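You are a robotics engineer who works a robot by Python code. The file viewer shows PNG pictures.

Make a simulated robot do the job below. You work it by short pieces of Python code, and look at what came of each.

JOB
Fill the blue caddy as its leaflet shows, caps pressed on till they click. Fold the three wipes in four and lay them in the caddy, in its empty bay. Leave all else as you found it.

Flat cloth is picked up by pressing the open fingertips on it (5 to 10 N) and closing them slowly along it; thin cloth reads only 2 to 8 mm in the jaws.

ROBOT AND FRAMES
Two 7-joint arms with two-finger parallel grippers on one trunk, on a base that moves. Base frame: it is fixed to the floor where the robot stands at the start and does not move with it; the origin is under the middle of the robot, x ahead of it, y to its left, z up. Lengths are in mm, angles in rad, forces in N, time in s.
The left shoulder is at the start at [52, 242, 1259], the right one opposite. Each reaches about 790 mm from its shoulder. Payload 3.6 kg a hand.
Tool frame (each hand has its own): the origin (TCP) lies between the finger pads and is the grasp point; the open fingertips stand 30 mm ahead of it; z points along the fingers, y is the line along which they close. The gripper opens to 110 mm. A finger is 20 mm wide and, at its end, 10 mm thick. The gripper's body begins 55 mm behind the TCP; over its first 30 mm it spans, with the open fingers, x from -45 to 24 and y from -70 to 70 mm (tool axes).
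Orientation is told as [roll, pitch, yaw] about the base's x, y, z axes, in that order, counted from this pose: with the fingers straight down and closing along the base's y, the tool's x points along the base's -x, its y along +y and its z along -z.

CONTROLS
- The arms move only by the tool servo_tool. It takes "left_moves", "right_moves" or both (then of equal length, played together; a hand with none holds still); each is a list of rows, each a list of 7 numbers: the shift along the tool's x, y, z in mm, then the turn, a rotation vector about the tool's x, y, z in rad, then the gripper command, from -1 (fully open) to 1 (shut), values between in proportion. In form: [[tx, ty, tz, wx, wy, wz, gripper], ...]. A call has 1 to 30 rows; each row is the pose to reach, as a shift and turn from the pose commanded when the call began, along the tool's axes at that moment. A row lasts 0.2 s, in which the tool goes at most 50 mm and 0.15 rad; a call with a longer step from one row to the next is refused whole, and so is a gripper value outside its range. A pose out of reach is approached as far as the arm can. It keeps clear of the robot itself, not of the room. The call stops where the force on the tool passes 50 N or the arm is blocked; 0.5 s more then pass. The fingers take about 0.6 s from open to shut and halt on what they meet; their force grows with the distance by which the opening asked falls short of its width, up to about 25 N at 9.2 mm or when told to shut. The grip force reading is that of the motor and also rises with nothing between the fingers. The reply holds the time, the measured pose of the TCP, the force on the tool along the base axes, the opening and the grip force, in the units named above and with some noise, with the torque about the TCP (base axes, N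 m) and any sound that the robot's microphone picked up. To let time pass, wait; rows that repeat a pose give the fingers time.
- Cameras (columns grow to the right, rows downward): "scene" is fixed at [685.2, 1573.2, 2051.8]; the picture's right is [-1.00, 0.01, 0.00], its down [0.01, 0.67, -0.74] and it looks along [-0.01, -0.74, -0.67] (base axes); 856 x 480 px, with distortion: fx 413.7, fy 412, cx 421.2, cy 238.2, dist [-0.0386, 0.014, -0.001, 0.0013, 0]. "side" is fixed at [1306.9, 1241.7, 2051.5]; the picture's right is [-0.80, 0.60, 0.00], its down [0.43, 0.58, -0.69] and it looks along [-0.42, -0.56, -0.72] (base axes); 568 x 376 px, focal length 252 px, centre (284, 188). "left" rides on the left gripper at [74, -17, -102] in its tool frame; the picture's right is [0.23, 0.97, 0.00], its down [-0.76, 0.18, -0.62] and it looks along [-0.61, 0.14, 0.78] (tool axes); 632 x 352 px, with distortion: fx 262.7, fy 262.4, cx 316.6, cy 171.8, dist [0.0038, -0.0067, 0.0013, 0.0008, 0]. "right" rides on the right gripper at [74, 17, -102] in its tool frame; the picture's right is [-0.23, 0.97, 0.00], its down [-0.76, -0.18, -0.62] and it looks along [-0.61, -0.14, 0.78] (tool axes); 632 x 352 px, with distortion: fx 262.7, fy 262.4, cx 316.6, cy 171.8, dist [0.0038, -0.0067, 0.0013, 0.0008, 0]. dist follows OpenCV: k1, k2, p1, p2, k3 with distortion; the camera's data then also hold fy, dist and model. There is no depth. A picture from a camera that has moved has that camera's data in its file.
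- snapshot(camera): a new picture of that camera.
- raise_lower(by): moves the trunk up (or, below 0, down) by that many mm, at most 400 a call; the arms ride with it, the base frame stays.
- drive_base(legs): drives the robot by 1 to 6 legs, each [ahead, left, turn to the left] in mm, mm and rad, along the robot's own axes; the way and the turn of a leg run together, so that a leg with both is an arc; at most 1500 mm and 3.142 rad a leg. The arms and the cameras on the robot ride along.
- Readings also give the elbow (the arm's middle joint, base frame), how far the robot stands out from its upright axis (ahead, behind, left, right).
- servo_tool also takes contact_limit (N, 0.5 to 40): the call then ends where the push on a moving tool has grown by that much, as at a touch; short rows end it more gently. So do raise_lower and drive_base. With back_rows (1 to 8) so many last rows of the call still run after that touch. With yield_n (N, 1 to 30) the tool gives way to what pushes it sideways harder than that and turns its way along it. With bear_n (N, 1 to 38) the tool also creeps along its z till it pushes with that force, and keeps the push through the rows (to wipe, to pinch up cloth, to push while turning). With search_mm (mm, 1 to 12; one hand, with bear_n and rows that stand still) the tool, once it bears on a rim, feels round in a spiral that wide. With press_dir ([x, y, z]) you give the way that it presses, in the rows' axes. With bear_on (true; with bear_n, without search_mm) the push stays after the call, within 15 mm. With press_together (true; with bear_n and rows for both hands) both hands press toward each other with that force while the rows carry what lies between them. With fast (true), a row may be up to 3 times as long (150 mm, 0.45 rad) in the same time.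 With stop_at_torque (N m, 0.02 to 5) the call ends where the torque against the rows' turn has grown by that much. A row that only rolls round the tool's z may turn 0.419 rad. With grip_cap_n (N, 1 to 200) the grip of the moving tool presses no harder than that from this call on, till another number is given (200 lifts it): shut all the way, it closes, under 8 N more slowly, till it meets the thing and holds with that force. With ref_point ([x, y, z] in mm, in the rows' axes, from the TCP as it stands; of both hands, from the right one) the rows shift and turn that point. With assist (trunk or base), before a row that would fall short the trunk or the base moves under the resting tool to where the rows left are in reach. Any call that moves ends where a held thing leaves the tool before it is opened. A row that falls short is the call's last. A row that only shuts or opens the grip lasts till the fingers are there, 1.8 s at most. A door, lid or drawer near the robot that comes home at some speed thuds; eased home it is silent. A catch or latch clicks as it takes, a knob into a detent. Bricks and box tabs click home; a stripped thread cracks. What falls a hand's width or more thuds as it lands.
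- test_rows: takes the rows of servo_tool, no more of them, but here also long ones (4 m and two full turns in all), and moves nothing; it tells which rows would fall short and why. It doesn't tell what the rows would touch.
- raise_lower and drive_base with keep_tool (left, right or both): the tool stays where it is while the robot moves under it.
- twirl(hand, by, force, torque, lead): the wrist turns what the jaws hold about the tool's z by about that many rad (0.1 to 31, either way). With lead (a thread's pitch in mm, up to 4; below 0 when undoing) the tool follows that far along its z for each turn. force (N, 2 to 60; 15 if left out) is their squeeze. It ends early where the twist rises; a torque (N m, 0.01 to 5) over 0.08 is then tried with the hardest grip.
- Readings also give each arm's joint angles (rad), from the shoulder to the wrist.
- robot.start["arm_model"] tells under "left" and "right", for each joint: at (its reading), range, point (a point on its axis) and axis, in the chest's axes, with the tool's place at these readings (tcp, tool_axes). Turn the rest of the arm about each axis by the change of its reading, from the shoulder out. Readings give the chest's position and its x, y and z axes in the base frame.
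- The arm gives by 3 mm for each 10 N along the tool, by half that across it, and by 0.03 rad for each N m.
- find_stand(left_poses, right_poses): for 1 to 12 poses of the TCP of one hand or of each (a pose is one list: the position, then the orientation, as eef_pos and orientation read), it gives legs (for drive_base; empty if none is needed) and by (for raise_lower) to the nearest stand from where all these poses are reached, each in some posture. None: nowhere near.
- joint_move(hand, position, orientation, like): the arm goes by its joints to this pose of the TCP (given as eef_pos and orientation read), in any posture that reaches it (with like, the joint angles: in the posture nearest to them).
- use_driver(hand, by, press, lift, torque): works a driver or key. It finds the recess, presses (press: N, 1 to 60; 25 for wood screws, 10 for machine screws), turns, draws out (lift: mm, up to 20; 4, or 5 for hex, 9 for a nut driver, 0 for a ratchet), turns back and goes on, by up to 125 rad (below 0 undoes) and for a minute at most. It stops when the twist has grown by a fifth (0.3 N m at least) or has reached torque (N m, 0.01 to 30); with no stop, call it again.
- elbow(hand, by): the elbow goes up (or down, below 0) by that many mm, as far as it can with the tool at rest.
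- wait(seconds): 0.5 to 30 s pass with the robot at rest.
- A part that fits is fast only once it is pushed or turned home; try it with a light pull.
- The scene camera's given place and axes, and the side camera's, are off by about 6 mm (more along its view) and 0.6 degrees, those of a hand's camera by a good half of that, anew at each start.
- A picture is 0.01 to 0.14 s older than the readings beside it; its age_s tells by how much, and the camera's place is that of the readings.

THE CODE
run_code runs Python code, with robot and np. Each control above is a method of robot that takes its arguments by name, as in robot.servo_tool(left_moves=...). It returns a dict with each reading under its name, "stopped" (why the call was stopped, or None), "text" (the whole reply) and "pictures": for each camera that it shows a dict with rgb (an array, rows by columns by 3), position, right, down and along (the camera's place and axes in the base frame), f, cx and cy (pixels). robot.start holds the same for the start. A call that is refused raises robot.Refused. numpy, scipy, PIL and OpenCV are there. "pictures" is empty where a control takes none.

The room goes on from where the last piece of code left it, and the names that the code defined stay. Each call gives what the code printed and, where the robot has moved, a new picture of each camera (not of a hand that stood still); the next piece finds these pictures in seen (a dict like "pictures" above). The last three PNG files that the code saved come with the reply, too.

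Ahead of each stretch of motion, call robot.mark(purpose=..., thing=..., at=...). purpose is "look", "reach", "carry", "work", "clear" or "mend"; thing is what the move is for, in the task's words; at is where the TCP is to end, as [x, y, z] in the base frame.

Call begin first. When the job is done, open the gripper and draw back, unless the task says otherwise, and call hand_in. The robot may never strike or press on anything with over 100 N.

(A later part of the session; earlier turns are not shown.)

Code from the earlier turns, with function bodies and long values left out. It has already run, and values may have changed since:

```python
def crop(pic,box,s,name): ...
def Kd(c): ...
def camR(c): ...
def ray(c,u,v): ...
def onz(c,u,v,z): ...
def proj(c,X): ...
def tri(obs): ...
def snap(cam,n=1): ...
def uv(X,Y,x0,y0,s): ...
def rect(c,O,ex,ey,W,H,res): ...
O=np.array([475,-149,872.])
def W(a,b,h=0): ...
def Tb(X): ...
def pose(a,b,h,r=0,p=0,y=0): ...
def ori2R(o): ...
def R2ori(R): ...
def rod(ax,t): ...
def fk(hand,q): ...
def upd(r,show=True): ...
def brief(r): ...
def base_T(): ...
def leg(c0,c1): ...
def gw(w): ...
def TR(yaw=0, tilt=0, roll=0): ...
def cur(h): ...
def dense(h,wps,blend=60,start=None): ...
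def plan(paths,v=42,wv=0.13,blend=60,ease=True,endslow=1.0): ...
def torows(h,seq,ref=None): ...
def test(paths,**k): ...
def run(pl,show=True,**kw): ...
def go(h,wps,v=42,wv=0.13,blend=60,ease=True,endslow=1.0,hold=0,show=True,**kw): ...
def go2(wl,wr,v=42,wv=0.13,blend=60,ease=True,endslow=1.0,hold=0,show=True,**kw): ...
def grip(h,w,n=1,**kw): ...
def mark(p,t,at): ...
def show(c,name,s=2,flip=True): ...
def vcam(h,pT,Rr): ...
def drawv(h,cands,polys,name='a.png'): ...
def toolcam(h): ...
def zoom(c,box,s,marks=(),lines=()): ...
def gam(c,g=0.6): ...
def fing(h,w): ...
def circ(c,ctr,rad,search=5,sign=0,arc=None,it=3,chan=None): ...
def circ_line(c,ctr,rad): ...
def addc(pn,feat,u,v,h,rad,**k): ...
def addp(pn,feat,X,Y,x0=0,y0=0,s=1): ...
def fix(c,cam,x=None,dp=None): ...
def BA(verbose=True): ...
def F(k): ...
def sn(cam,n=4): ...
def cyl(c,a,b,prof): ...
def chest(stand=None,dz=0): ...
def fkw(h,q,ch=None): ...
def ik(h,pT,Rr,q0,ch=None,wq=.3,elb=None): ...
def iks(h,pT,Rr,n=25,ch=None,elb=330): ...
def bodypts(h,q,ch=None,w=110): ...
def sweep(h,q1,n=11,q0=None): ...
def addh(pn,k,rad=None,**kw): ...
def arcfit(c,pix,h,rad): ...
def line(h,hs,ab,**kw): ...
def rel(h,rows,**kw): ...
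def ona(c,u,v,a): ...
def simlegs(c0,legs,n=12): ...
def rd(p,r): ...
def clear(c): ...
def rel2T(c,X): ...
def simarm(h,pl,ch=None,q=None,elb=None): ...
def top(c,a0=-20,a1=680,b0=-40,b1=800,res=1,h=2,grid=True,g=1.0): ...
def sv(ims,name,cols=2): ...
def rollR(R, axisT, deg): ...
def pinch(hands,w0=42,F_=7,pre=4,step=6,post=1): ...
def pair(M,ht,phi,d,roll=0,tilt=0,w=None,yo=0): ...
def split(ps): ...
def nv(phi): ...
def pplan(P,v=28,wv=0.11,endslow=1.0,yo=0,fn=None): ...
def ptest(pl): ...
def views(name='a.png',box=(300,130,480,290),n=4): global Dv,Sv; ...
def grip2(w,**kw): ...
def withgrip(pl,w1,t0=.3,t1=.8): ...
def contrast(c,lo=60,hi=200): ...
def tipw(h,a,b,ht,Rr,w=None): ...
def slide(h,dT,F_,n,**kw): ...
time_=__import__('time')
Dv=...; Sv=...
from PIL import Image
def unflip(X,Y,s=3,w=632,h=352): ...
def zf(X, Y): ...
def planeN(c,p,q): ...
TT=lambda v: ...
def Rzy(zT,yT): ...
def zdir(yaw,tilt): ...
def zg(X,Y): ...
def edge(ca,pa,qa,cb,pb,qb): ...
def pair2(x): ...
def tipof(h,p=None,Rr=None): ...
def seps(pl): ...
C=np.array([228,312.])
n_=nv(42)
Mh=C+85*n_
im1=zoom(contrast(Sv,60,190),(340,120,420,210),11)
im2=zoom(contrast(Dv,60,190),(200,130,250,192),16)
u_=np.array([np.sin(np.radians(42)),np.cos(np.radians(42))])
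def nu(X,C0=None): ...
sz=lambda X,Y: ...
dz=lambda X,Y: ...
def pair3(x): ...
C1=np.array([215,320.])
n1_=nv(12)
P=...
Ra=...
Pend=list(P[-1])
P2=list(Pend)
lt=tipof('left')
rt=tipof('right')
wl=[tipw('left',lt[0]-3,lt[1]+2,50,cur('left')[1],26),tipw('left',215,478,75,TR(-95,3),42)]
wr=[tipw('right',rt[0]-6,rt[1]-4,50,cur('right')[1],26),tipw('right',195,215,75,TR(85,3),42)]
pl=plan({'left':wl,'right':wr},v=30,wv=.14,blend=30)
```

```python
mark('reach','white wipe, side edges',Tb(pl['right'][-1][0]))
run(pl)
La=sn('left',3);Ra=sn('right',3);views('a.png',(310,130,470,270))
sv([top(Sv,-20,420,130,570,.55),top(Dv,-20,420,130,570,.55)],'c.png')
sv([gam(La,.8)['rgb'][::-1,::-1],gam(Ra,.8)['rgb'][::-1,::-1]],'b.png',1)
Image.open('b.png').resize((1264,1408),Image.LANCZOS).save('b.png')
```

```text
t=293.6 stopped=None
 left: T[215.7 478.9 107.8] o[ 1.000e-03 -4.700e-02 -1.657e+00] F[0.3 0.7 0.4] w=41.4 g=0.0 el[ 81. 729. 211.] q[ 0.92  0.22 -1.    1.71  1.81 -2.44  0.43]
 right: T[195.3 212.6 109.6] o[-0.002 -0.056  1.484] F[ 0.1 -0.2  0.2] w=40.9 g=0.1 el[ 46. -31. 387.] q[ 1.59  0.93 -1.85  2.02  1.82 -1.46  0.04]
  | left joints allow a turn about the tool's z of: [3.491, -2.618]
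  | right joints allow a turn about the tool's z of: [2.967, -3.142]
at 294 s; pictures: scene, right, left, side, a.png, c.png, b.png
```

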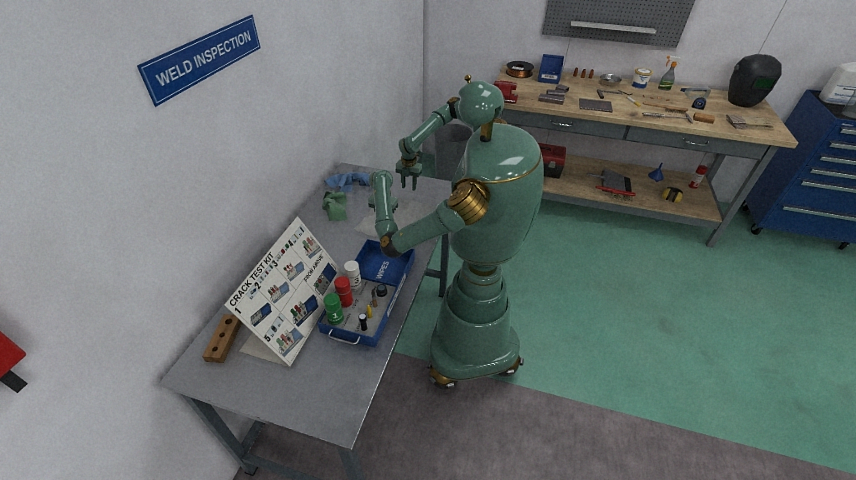

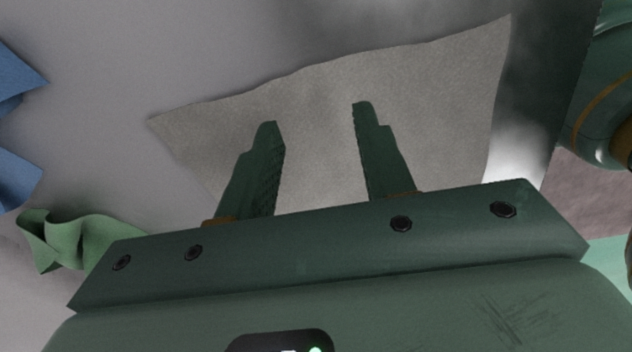

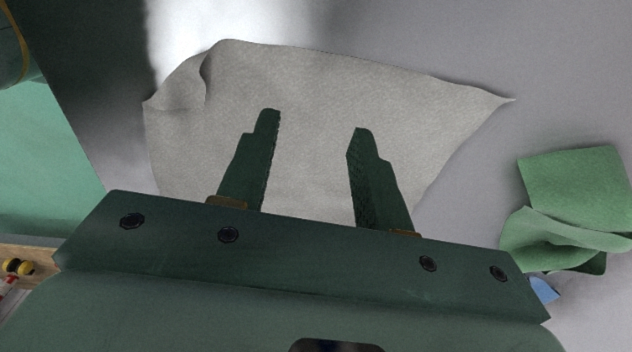

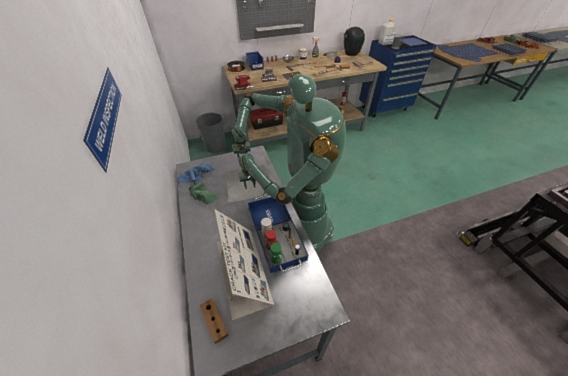

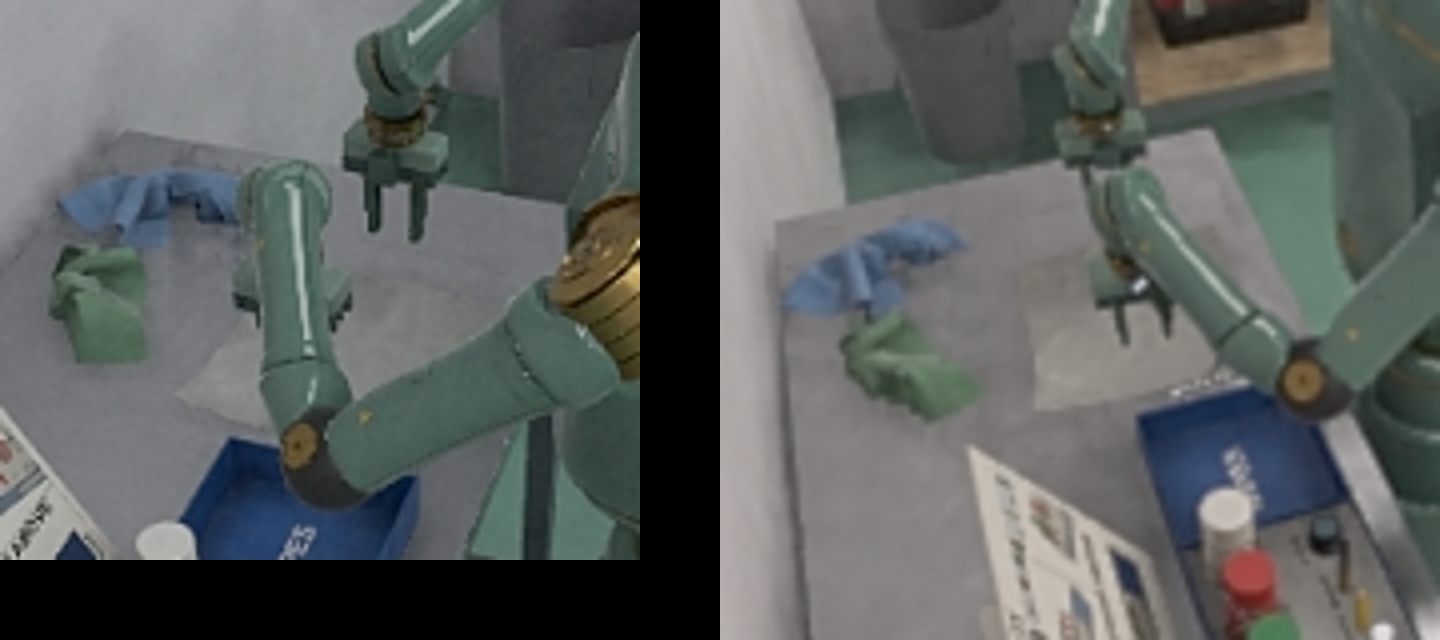

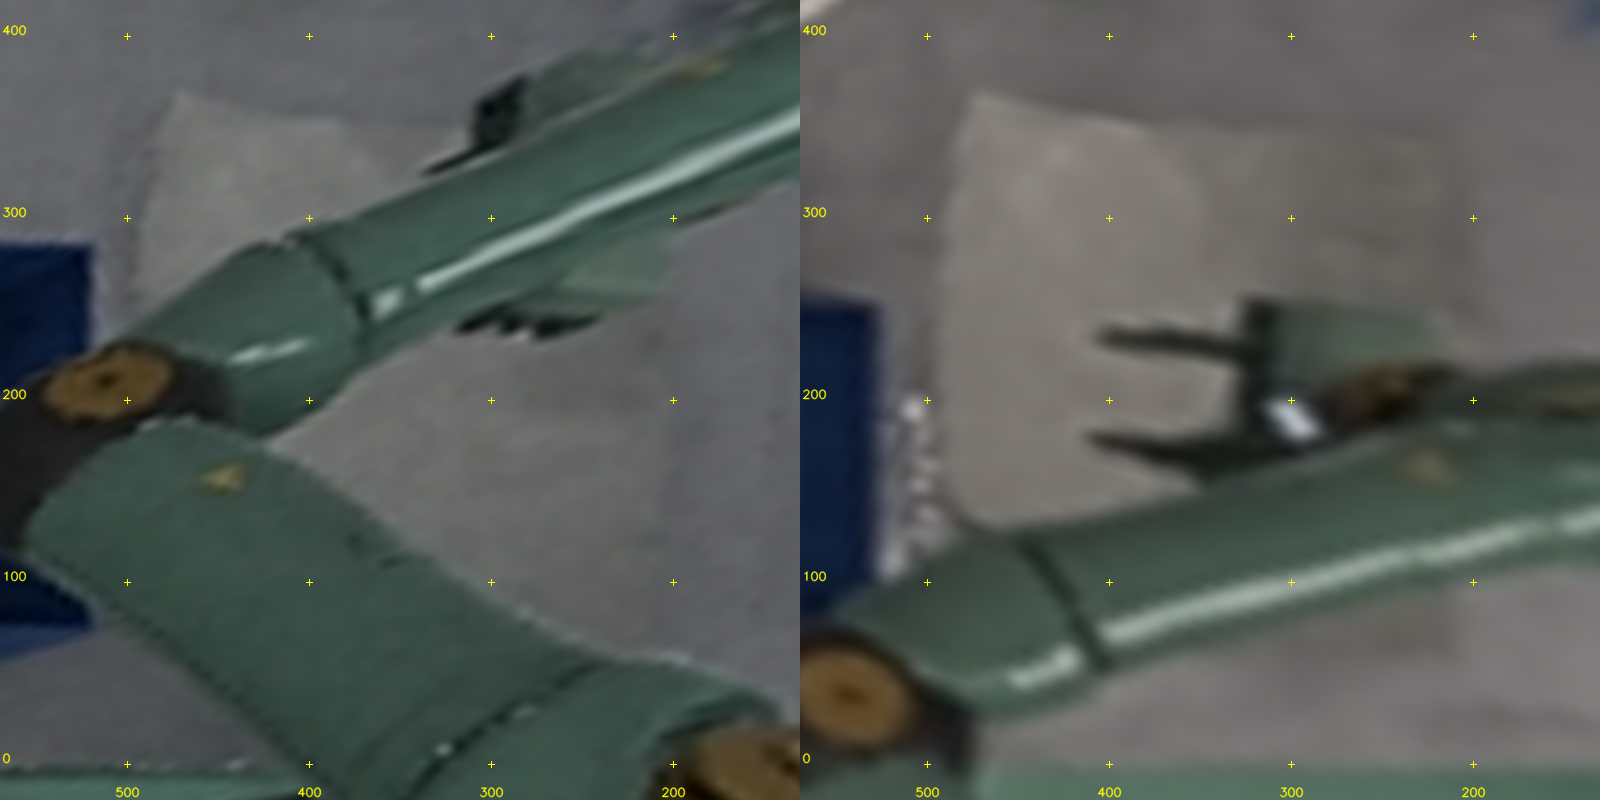

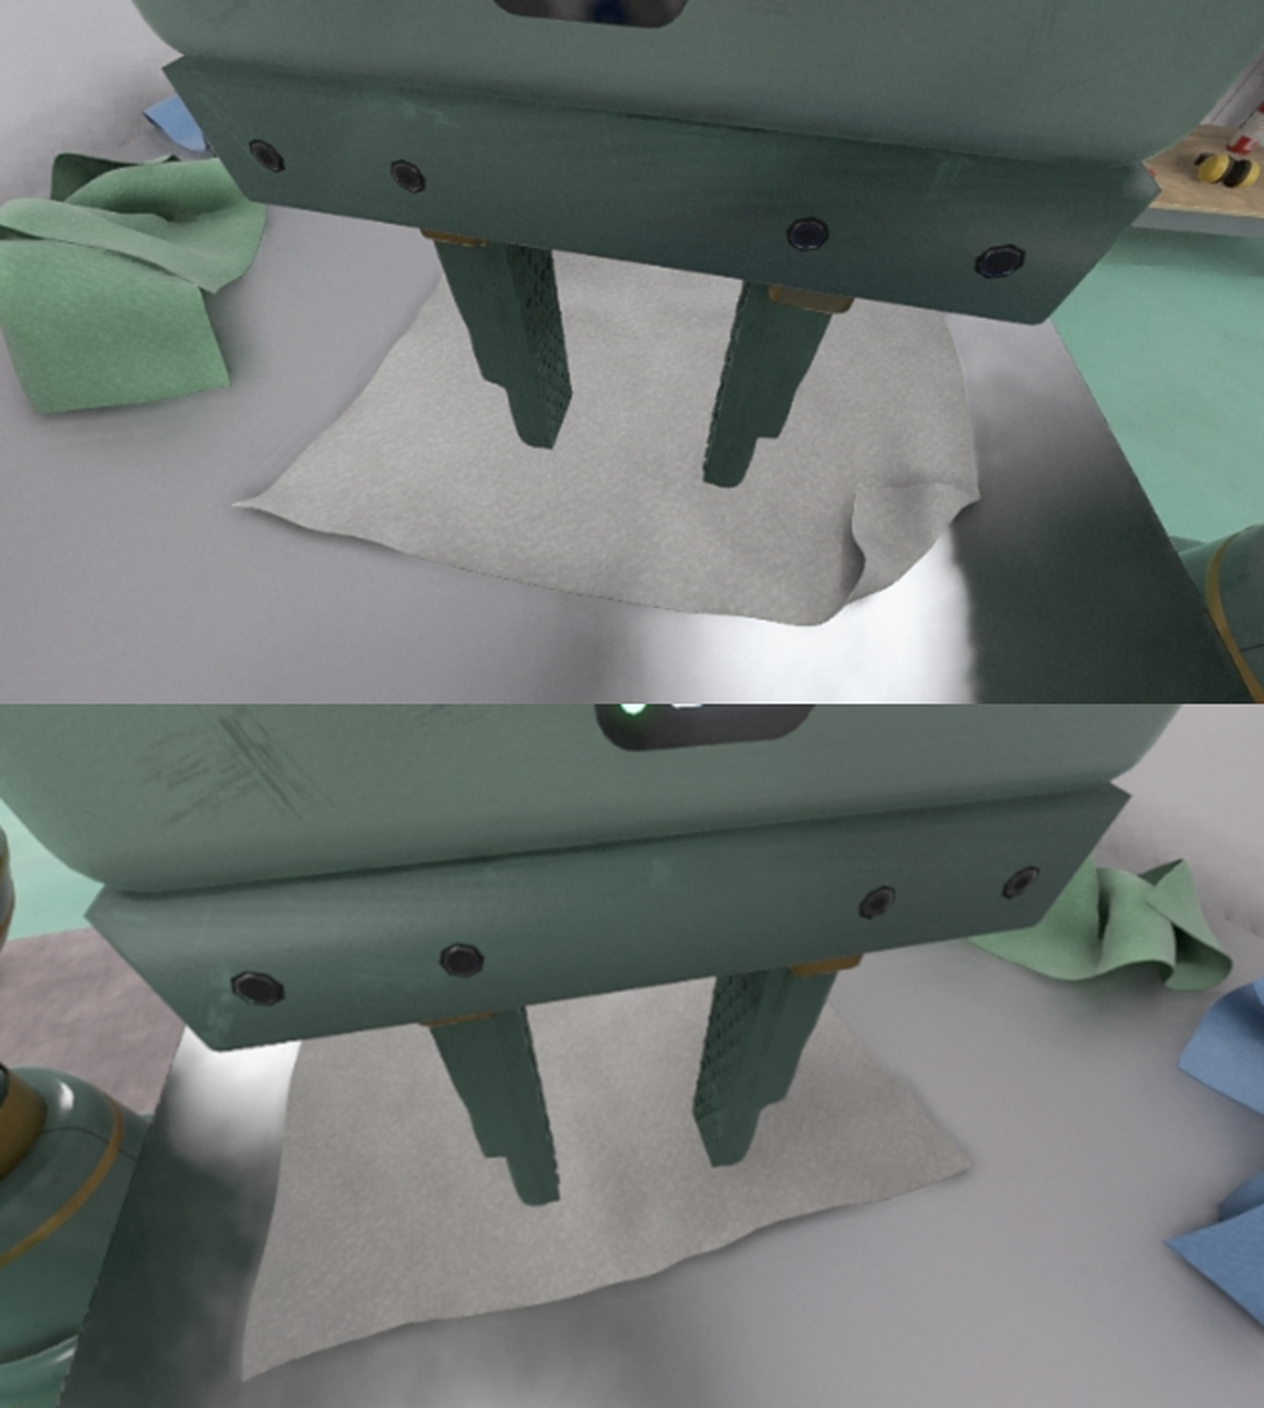

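```python
sv([top(La,0,420,330,560,.45,h=2),top(Ra,0,420,140,370,.45,h=2)],'a.png')
for nm,c,pts in [('L',La,[(232,504),(820,625),(979,497),(857,484),(520,582)]),('R',Ra,[(243,1380-704),(972,1163-704),(620,1280-704)])]:
    for p in pts: print(nm,p,Tb(onz(c,*unflip(*p,2),O[2]+2)).round(1))
```

```text
L (232, 504) [376.7 484.9   2. ]
L (820, 625) [142.7 496.7   2. ]
L (979, 497) [ 71.3 436.2   2. ]
L (857, 484) [121.7 437.5   2. ]
L (520, 582) [252.4 497.7   2. ]
R (243, 676) [ 57.3 215.7   2. ]
R (972, 459) [351.5 208.5   2. ]
R (620, 576) [188.7 208.3   2. ]
at 294 s; pictures: a.png
```

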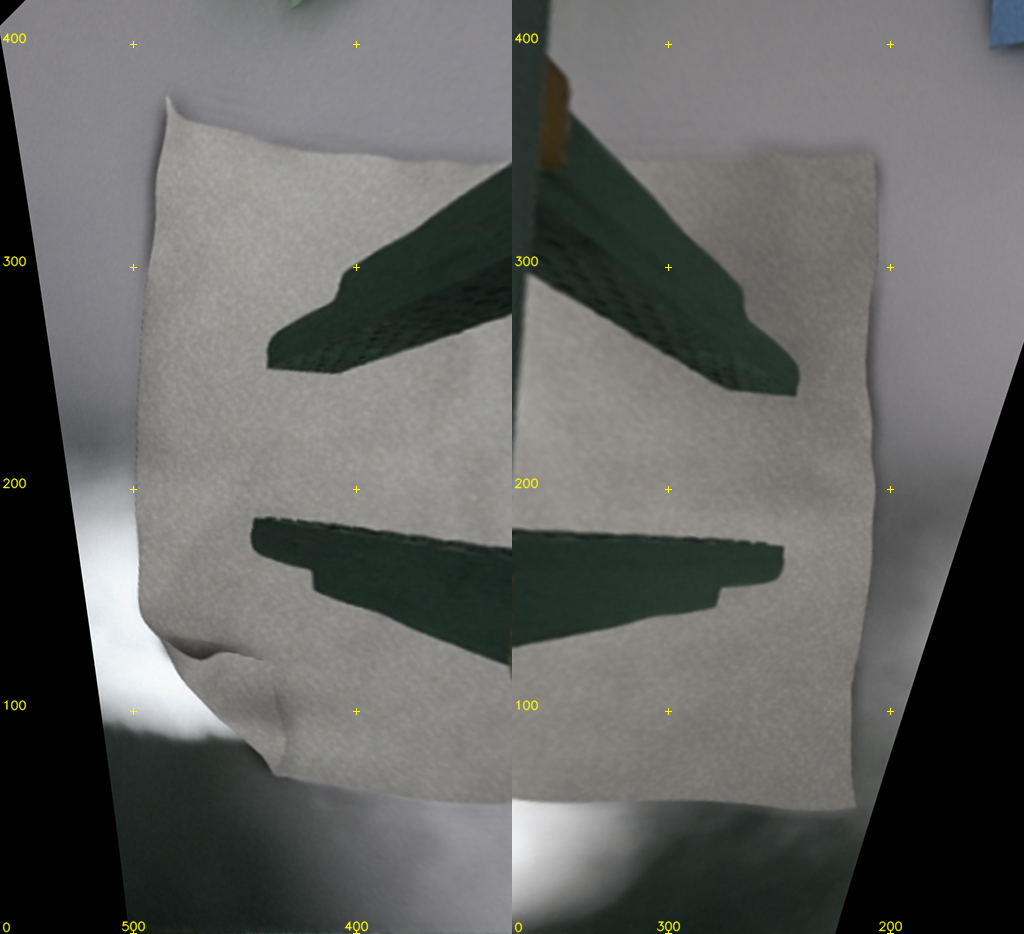

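```python
M=np.array([211.5,353.5]);d=129.5;phi=3.3
pp=pair(M,4,phi,d,0,0,w=42)
mark('reach','white wipe, middles of side edges',pp[0][0])
go2([pp[0]],[pp[1]],v=28,show=False)
pinch(['left','right'],pre=3,step=8,post=1)
```

```text
t=302.3 stopped=None
 left: T[218.1 482.8  33.3] o[-0.002 -0.005 -1.628] F[-0.8  1.   7.8] w=2.1 g=9.5 el[ 50. 714. 177.] q[ 0.76  0.17 -0.97  1.56  1.48 -2.28  0.2 ]
 right: T[203.  225.2  35.2] o[0.    0.002 1.514] F[-0.5 -0.9  7.7] w=2.3 g=4.9 el[ 69.  -0. 347.] q[ 1.43  0.79 -1.88  1.85  1.65 -1.38  0.02]
  | left joints allow a turn about the tool's z of: [3.142, -2.967]
  | right joints allow a turn about the tool's z of: [2.967, -2.967]
at 302 s; pictures: scene, right, left, side
```

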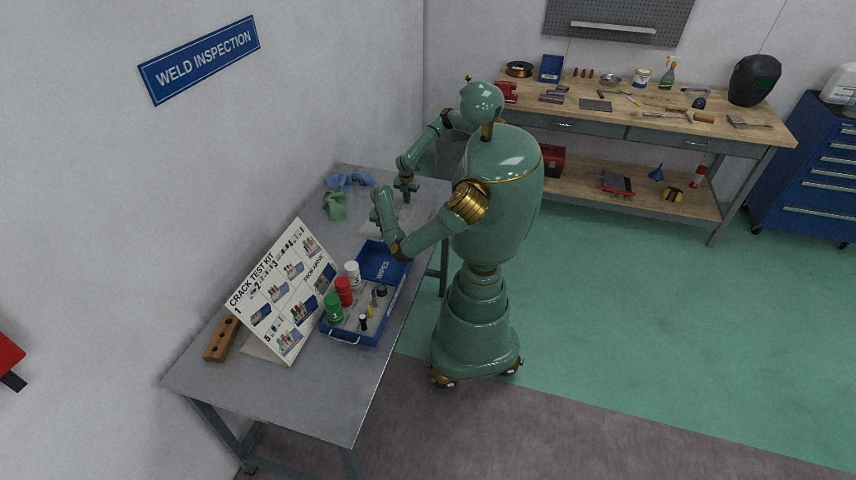

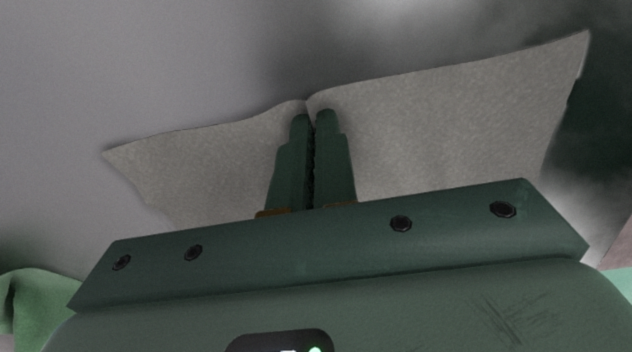

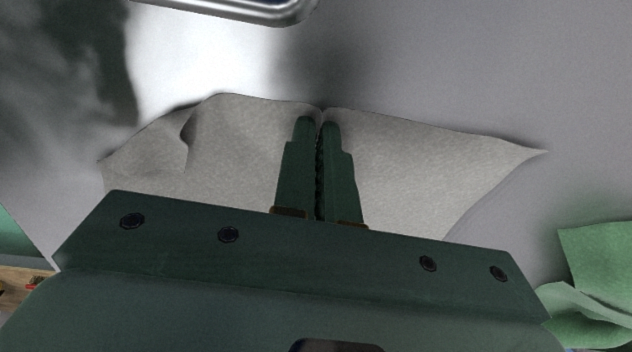

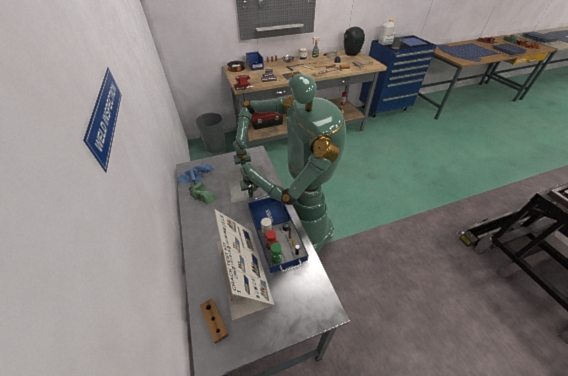

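```python
C=np.array([235,310.]);n_=nv(42);Me=C-58*n_;Ms=Me+165*n_
d=130.5
P=[[*M,0,phi,129.5,0,0],[*M,105,phi,d,0,0],[240,315,168,18,d,12,0],[*Ms,162,42,d,33,0]]
pl=pplan(P,v=30,wv=.11)
if ptest(pl):
    mark('work','white wipe, first fold',Tb(pl['left'][-1][0]))
    run(pl);time_.sleep(.6)
    La=sn('left',3);Ra=sn('right',3);views('a.png',(310,130,470,270))
    sv([gam(La,.8)['rgb'][::-1,::-1],gam(Ra,.8)['rgb'][::-1,::-1]],'b.png',1)
    Image.open('b.png').resize((1264,1408),Image.LANCZOS).save('b.png')
```

```text
14 rows: every row is in reach
t=305.5 stopped=None
 left: T[390.4 346.1 187.4] o[ 0.571  0.003 -2.3  ] F[-0.1  0.3  0. ] w=2.1 g=9.8 el[122. 622. 285.] q[ 1.18 -0.13 -0.92  1.06  1.12 -1.55 -0.95]
 right: T[216.2 151.5 188.8] o[-0.578  0.005  0.839] F[ 1.7 -1.3 -0.2] w=2.3 g=4.3 el[ 40. -37. 433.] q[ 1.83  0.96 -2.    2.27  1.57 -1.92  1.16]
  | left joints allow a turn about the tool's z of: [2.094, -4.189]
  | right joints allow a turn about the tool's z of: [1.745, -4.014]
at 306 s; pictures: scene, right, left, side, a.png, b.png
```

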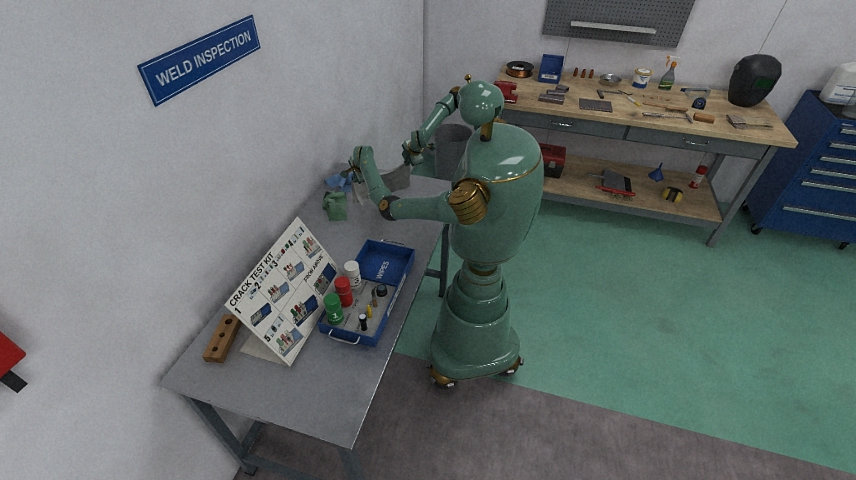

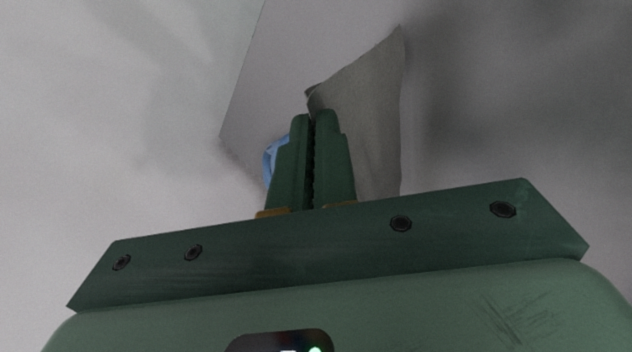

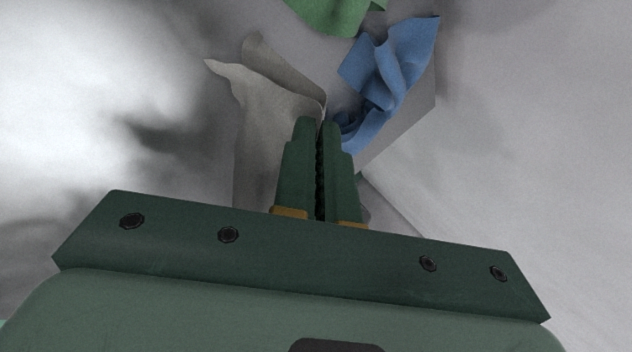

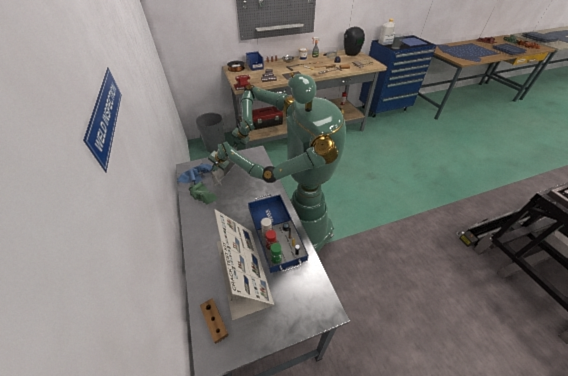

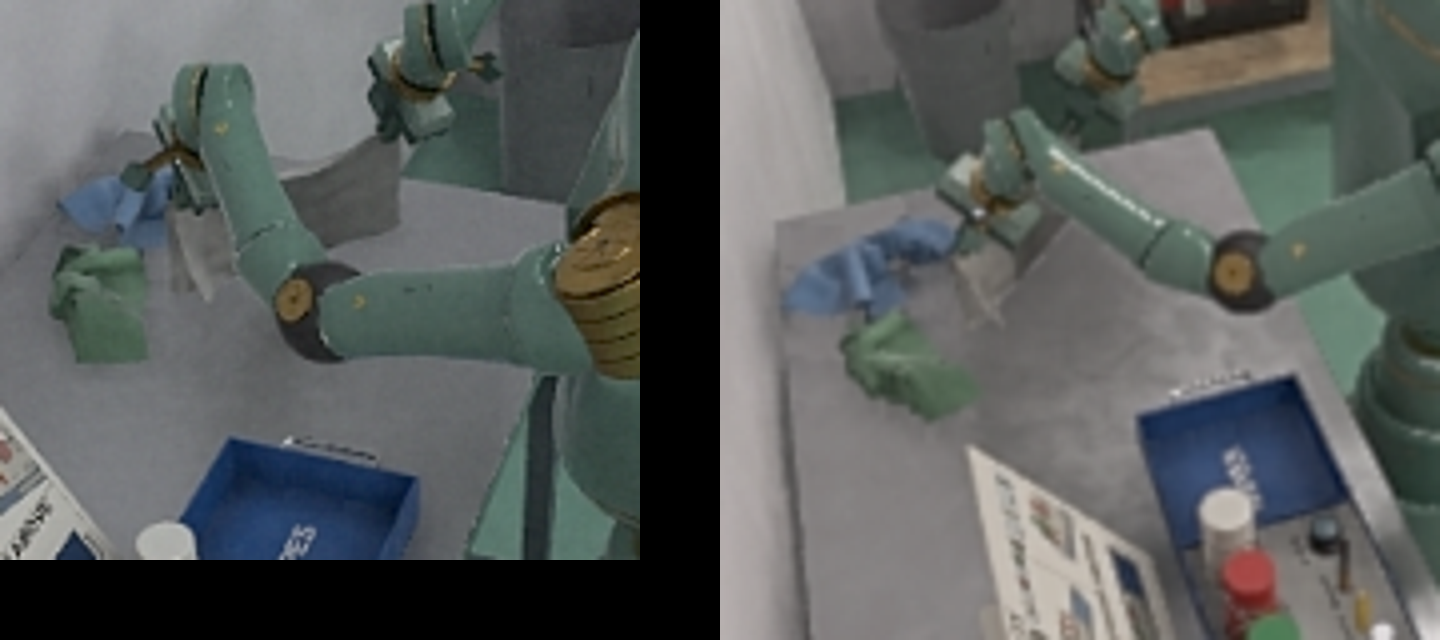

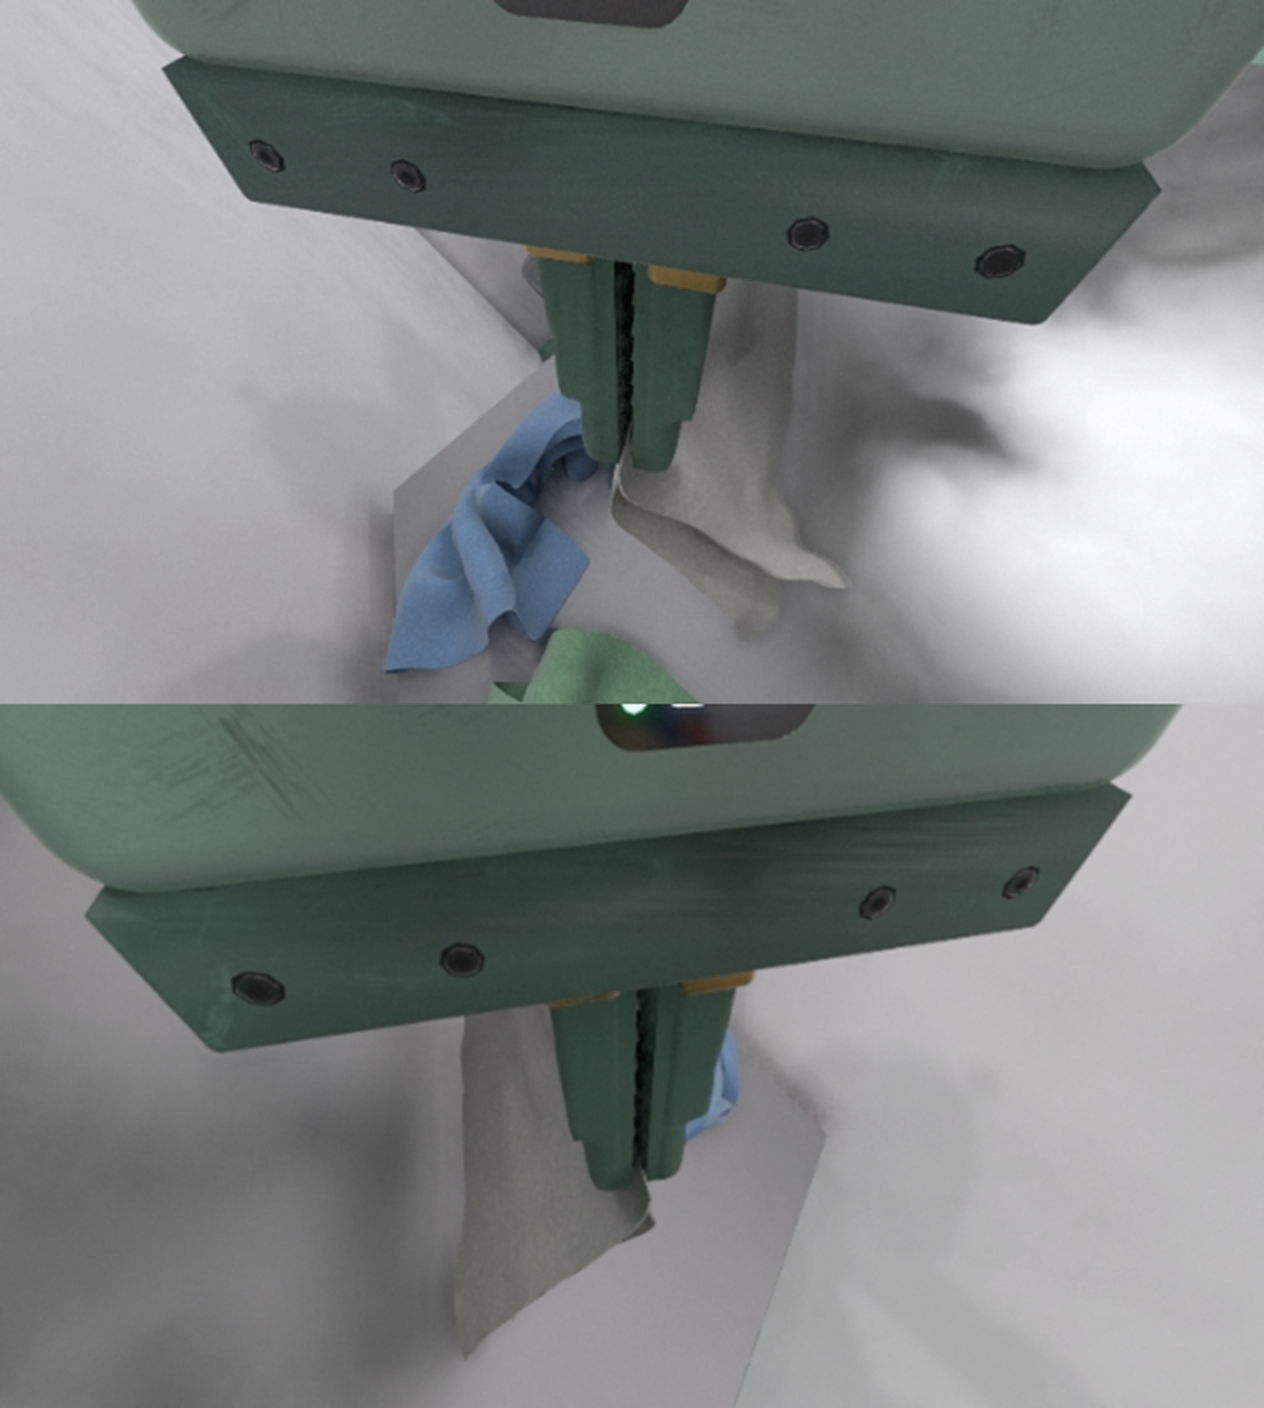

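```python
d=133;Me2=Me-14*n_
P=[[*Ms,162,42,130.5,33,0],[*(Ms-28*n_),126,42,d,33,0],[*(Ms-80*n_),90,42,d,30,0],[*(Ms-135*n_),44,42,d,27,0],[*Me2,11,42,d,25,0]]
pl=pplan(P,v=24,wv=.11)
if ptest(pl):
    mark('work','white wipe, first fold',Tb(pl['left'][-1][0]))
    run(pl)
    La=sn('left',3);Ra=sn('right',3)
    sv([gam(La,.8)['rgb'][::-1,::-1],gam(Ra,.8)['rgb'][::-1,::-1]],'b.png',1)
    Image.open('b.png').resize((1264,1408),Image.LANCZOS).save('b.png')
```

```text
12 rows: every row is in reach
t=309.2 stopped=None
 left: T[260.9 465.8  40.5] o[ 0.436 -0.003 -2.305] F[-0.1  0.3 -0.3] w=2.1 g=9.7 el[ 36. 755. 175.] q[ 0.73  0.3  -1.    1.69  1.06 -1.63 -0.79]
 right: T[ 82.3 269.1  43.7] o[-0.435 -0.002  0.832] F[ 1.3 -1.2 -0.1] w=2.3 g=3.8 el[113.  72. 330.] q[ 1.43  0.51 -2.18  2.33  1.39 -2.    1.85]
  | left joints allow a turn about the tool's z of: [2.443, -2.618]
  | right joints allow a turn about the tool's z of: [1.222, -4.887]
at 309 s; pictures: scene, right, left, side, b.png
```

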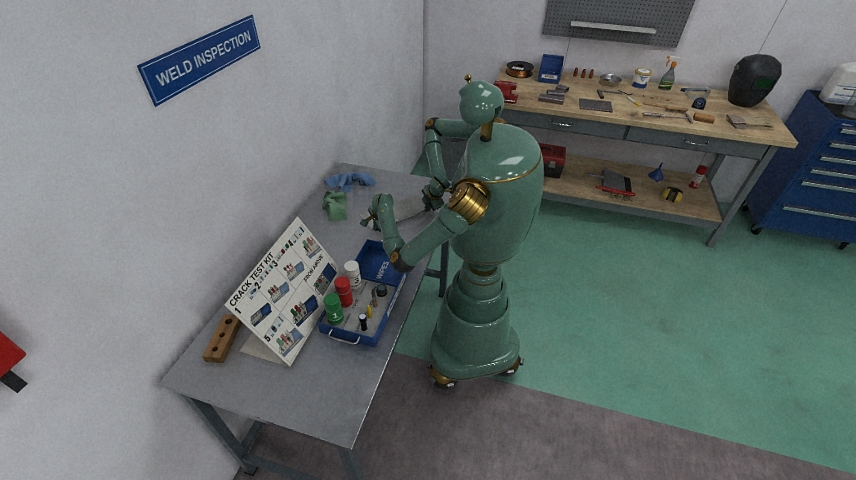

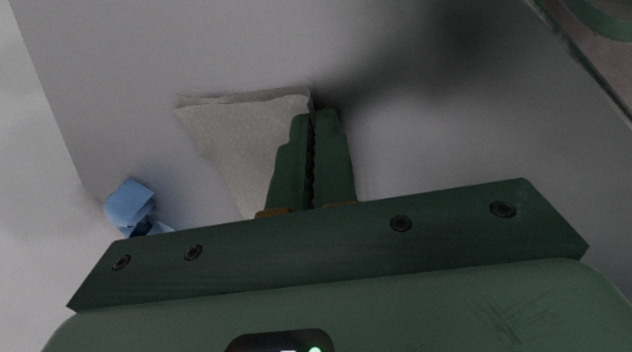

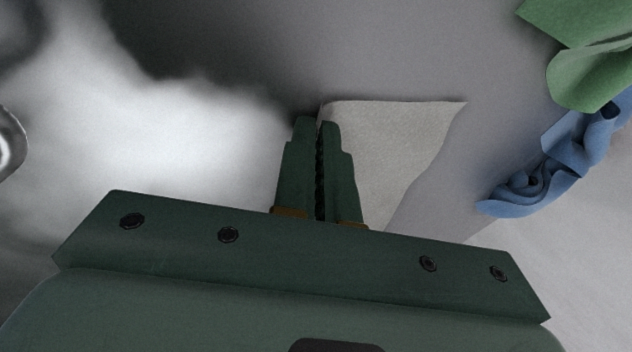

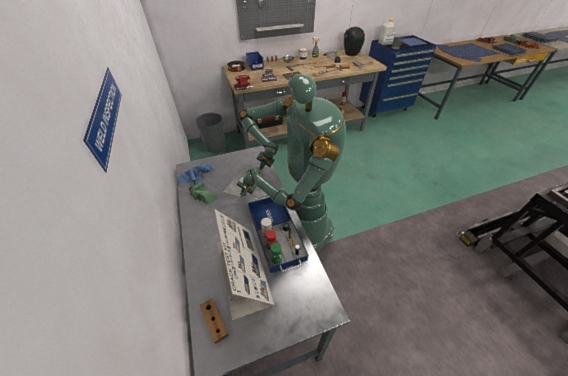

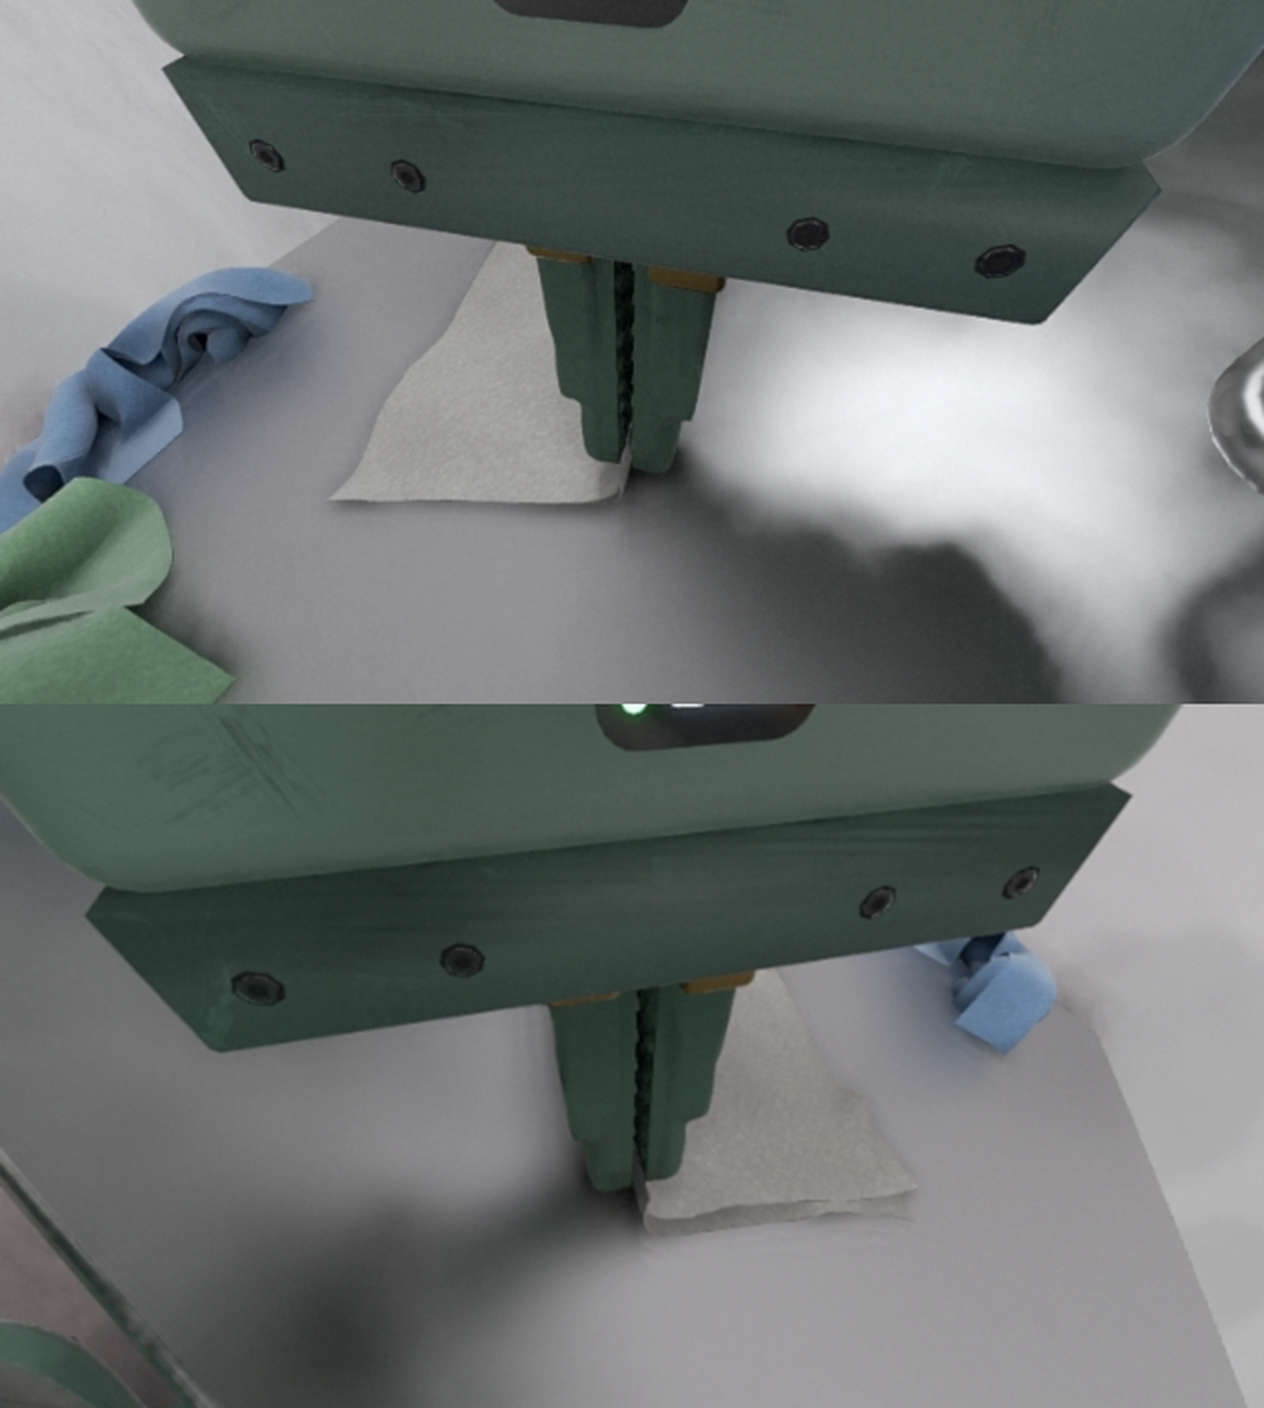

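```python
C2=C-14*n_
P=[[*Me2,11,42,d,25,0],[*(Me2-16*n_),45,42,d,20,0],[*(C2-20*n_),75,0,115,8,3],[*C2,60,-48,62,0,6]]
mark('clear','white wipe',Tb(cur('left')[0]))
grip2(17)
pl=withgrip(pplan(P,v=34,wv=.135),42)
if ptest(pl):
    mark('reach','white wipe, cross line',Tb(pl['left'][-1][0]))
    run(pl)
    La=sn('left',3);Ra=sn('right',3);views('a.png',(310,130,470,270))
    sv([top(La,20,440,110,530,.5,h=4),top(Ra,20,440,110,530,.5,h=4)],'b.png')
    sv([top(Sv,20,440,110,530,.5,h=4),top(Dv,20,440,110,530,.5,h=4)],'c.png')
```

```text
t=309.8 stopped=None
 left: T[261.2 465.4  41. ] o[ 0.435 -0.003 -2.305] F[ 0.   0.3 -0.1] w=17.2 g=0.1 el[ 37. 755. 175.] q[ 0.73  0.3  -1.    1.69  1.07 -1.63 -0.79]
 right: T[ 82.7 268.9  43.3] o[-0.435 -0.002  0.832] F[ 1.1 -1.3  0. ] w=17.2 g=0.1 el[112.  72. 330.] q[ 1.43  0.51 -2.18  2.33  1.39 -2.    1.85]
  | left joints allow a turn about the tool's z of: [2.443, -2.618]
  | right joints allow a turn about the tool's z of: [1.222, -4.887]
15 rows: every row is in reach
t=313.4 stopped=None
 left: T[175.3 362.9  92.7] o[ 0.    -0.105 -0.738] F[0.  0.6 0.2] w=42.2 g=0.1 el[ 82. 646. 213.] q[ 0.93 -0.04 -1.2   1.59  1.56 -2.25  1.42]
 right: T[273.3 276.2  94.5] o[ 0.    -0.106  2.41 ] F[ 0.7 -0.3  0.4] w=41.6 g=0.1 el[109.  51. 365.] q[ 1.51  0.6  -1.76  1.55  2.   -1.53 -1.02]
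  | left joints allow a turn about the tool's z of: [4.363, -1.571]
  | right joints allow a turn about the tool's z of: [4.363, -2.094]
at 313 s; pictures: scene, right, left, side, a.png, b.png, c.png
```

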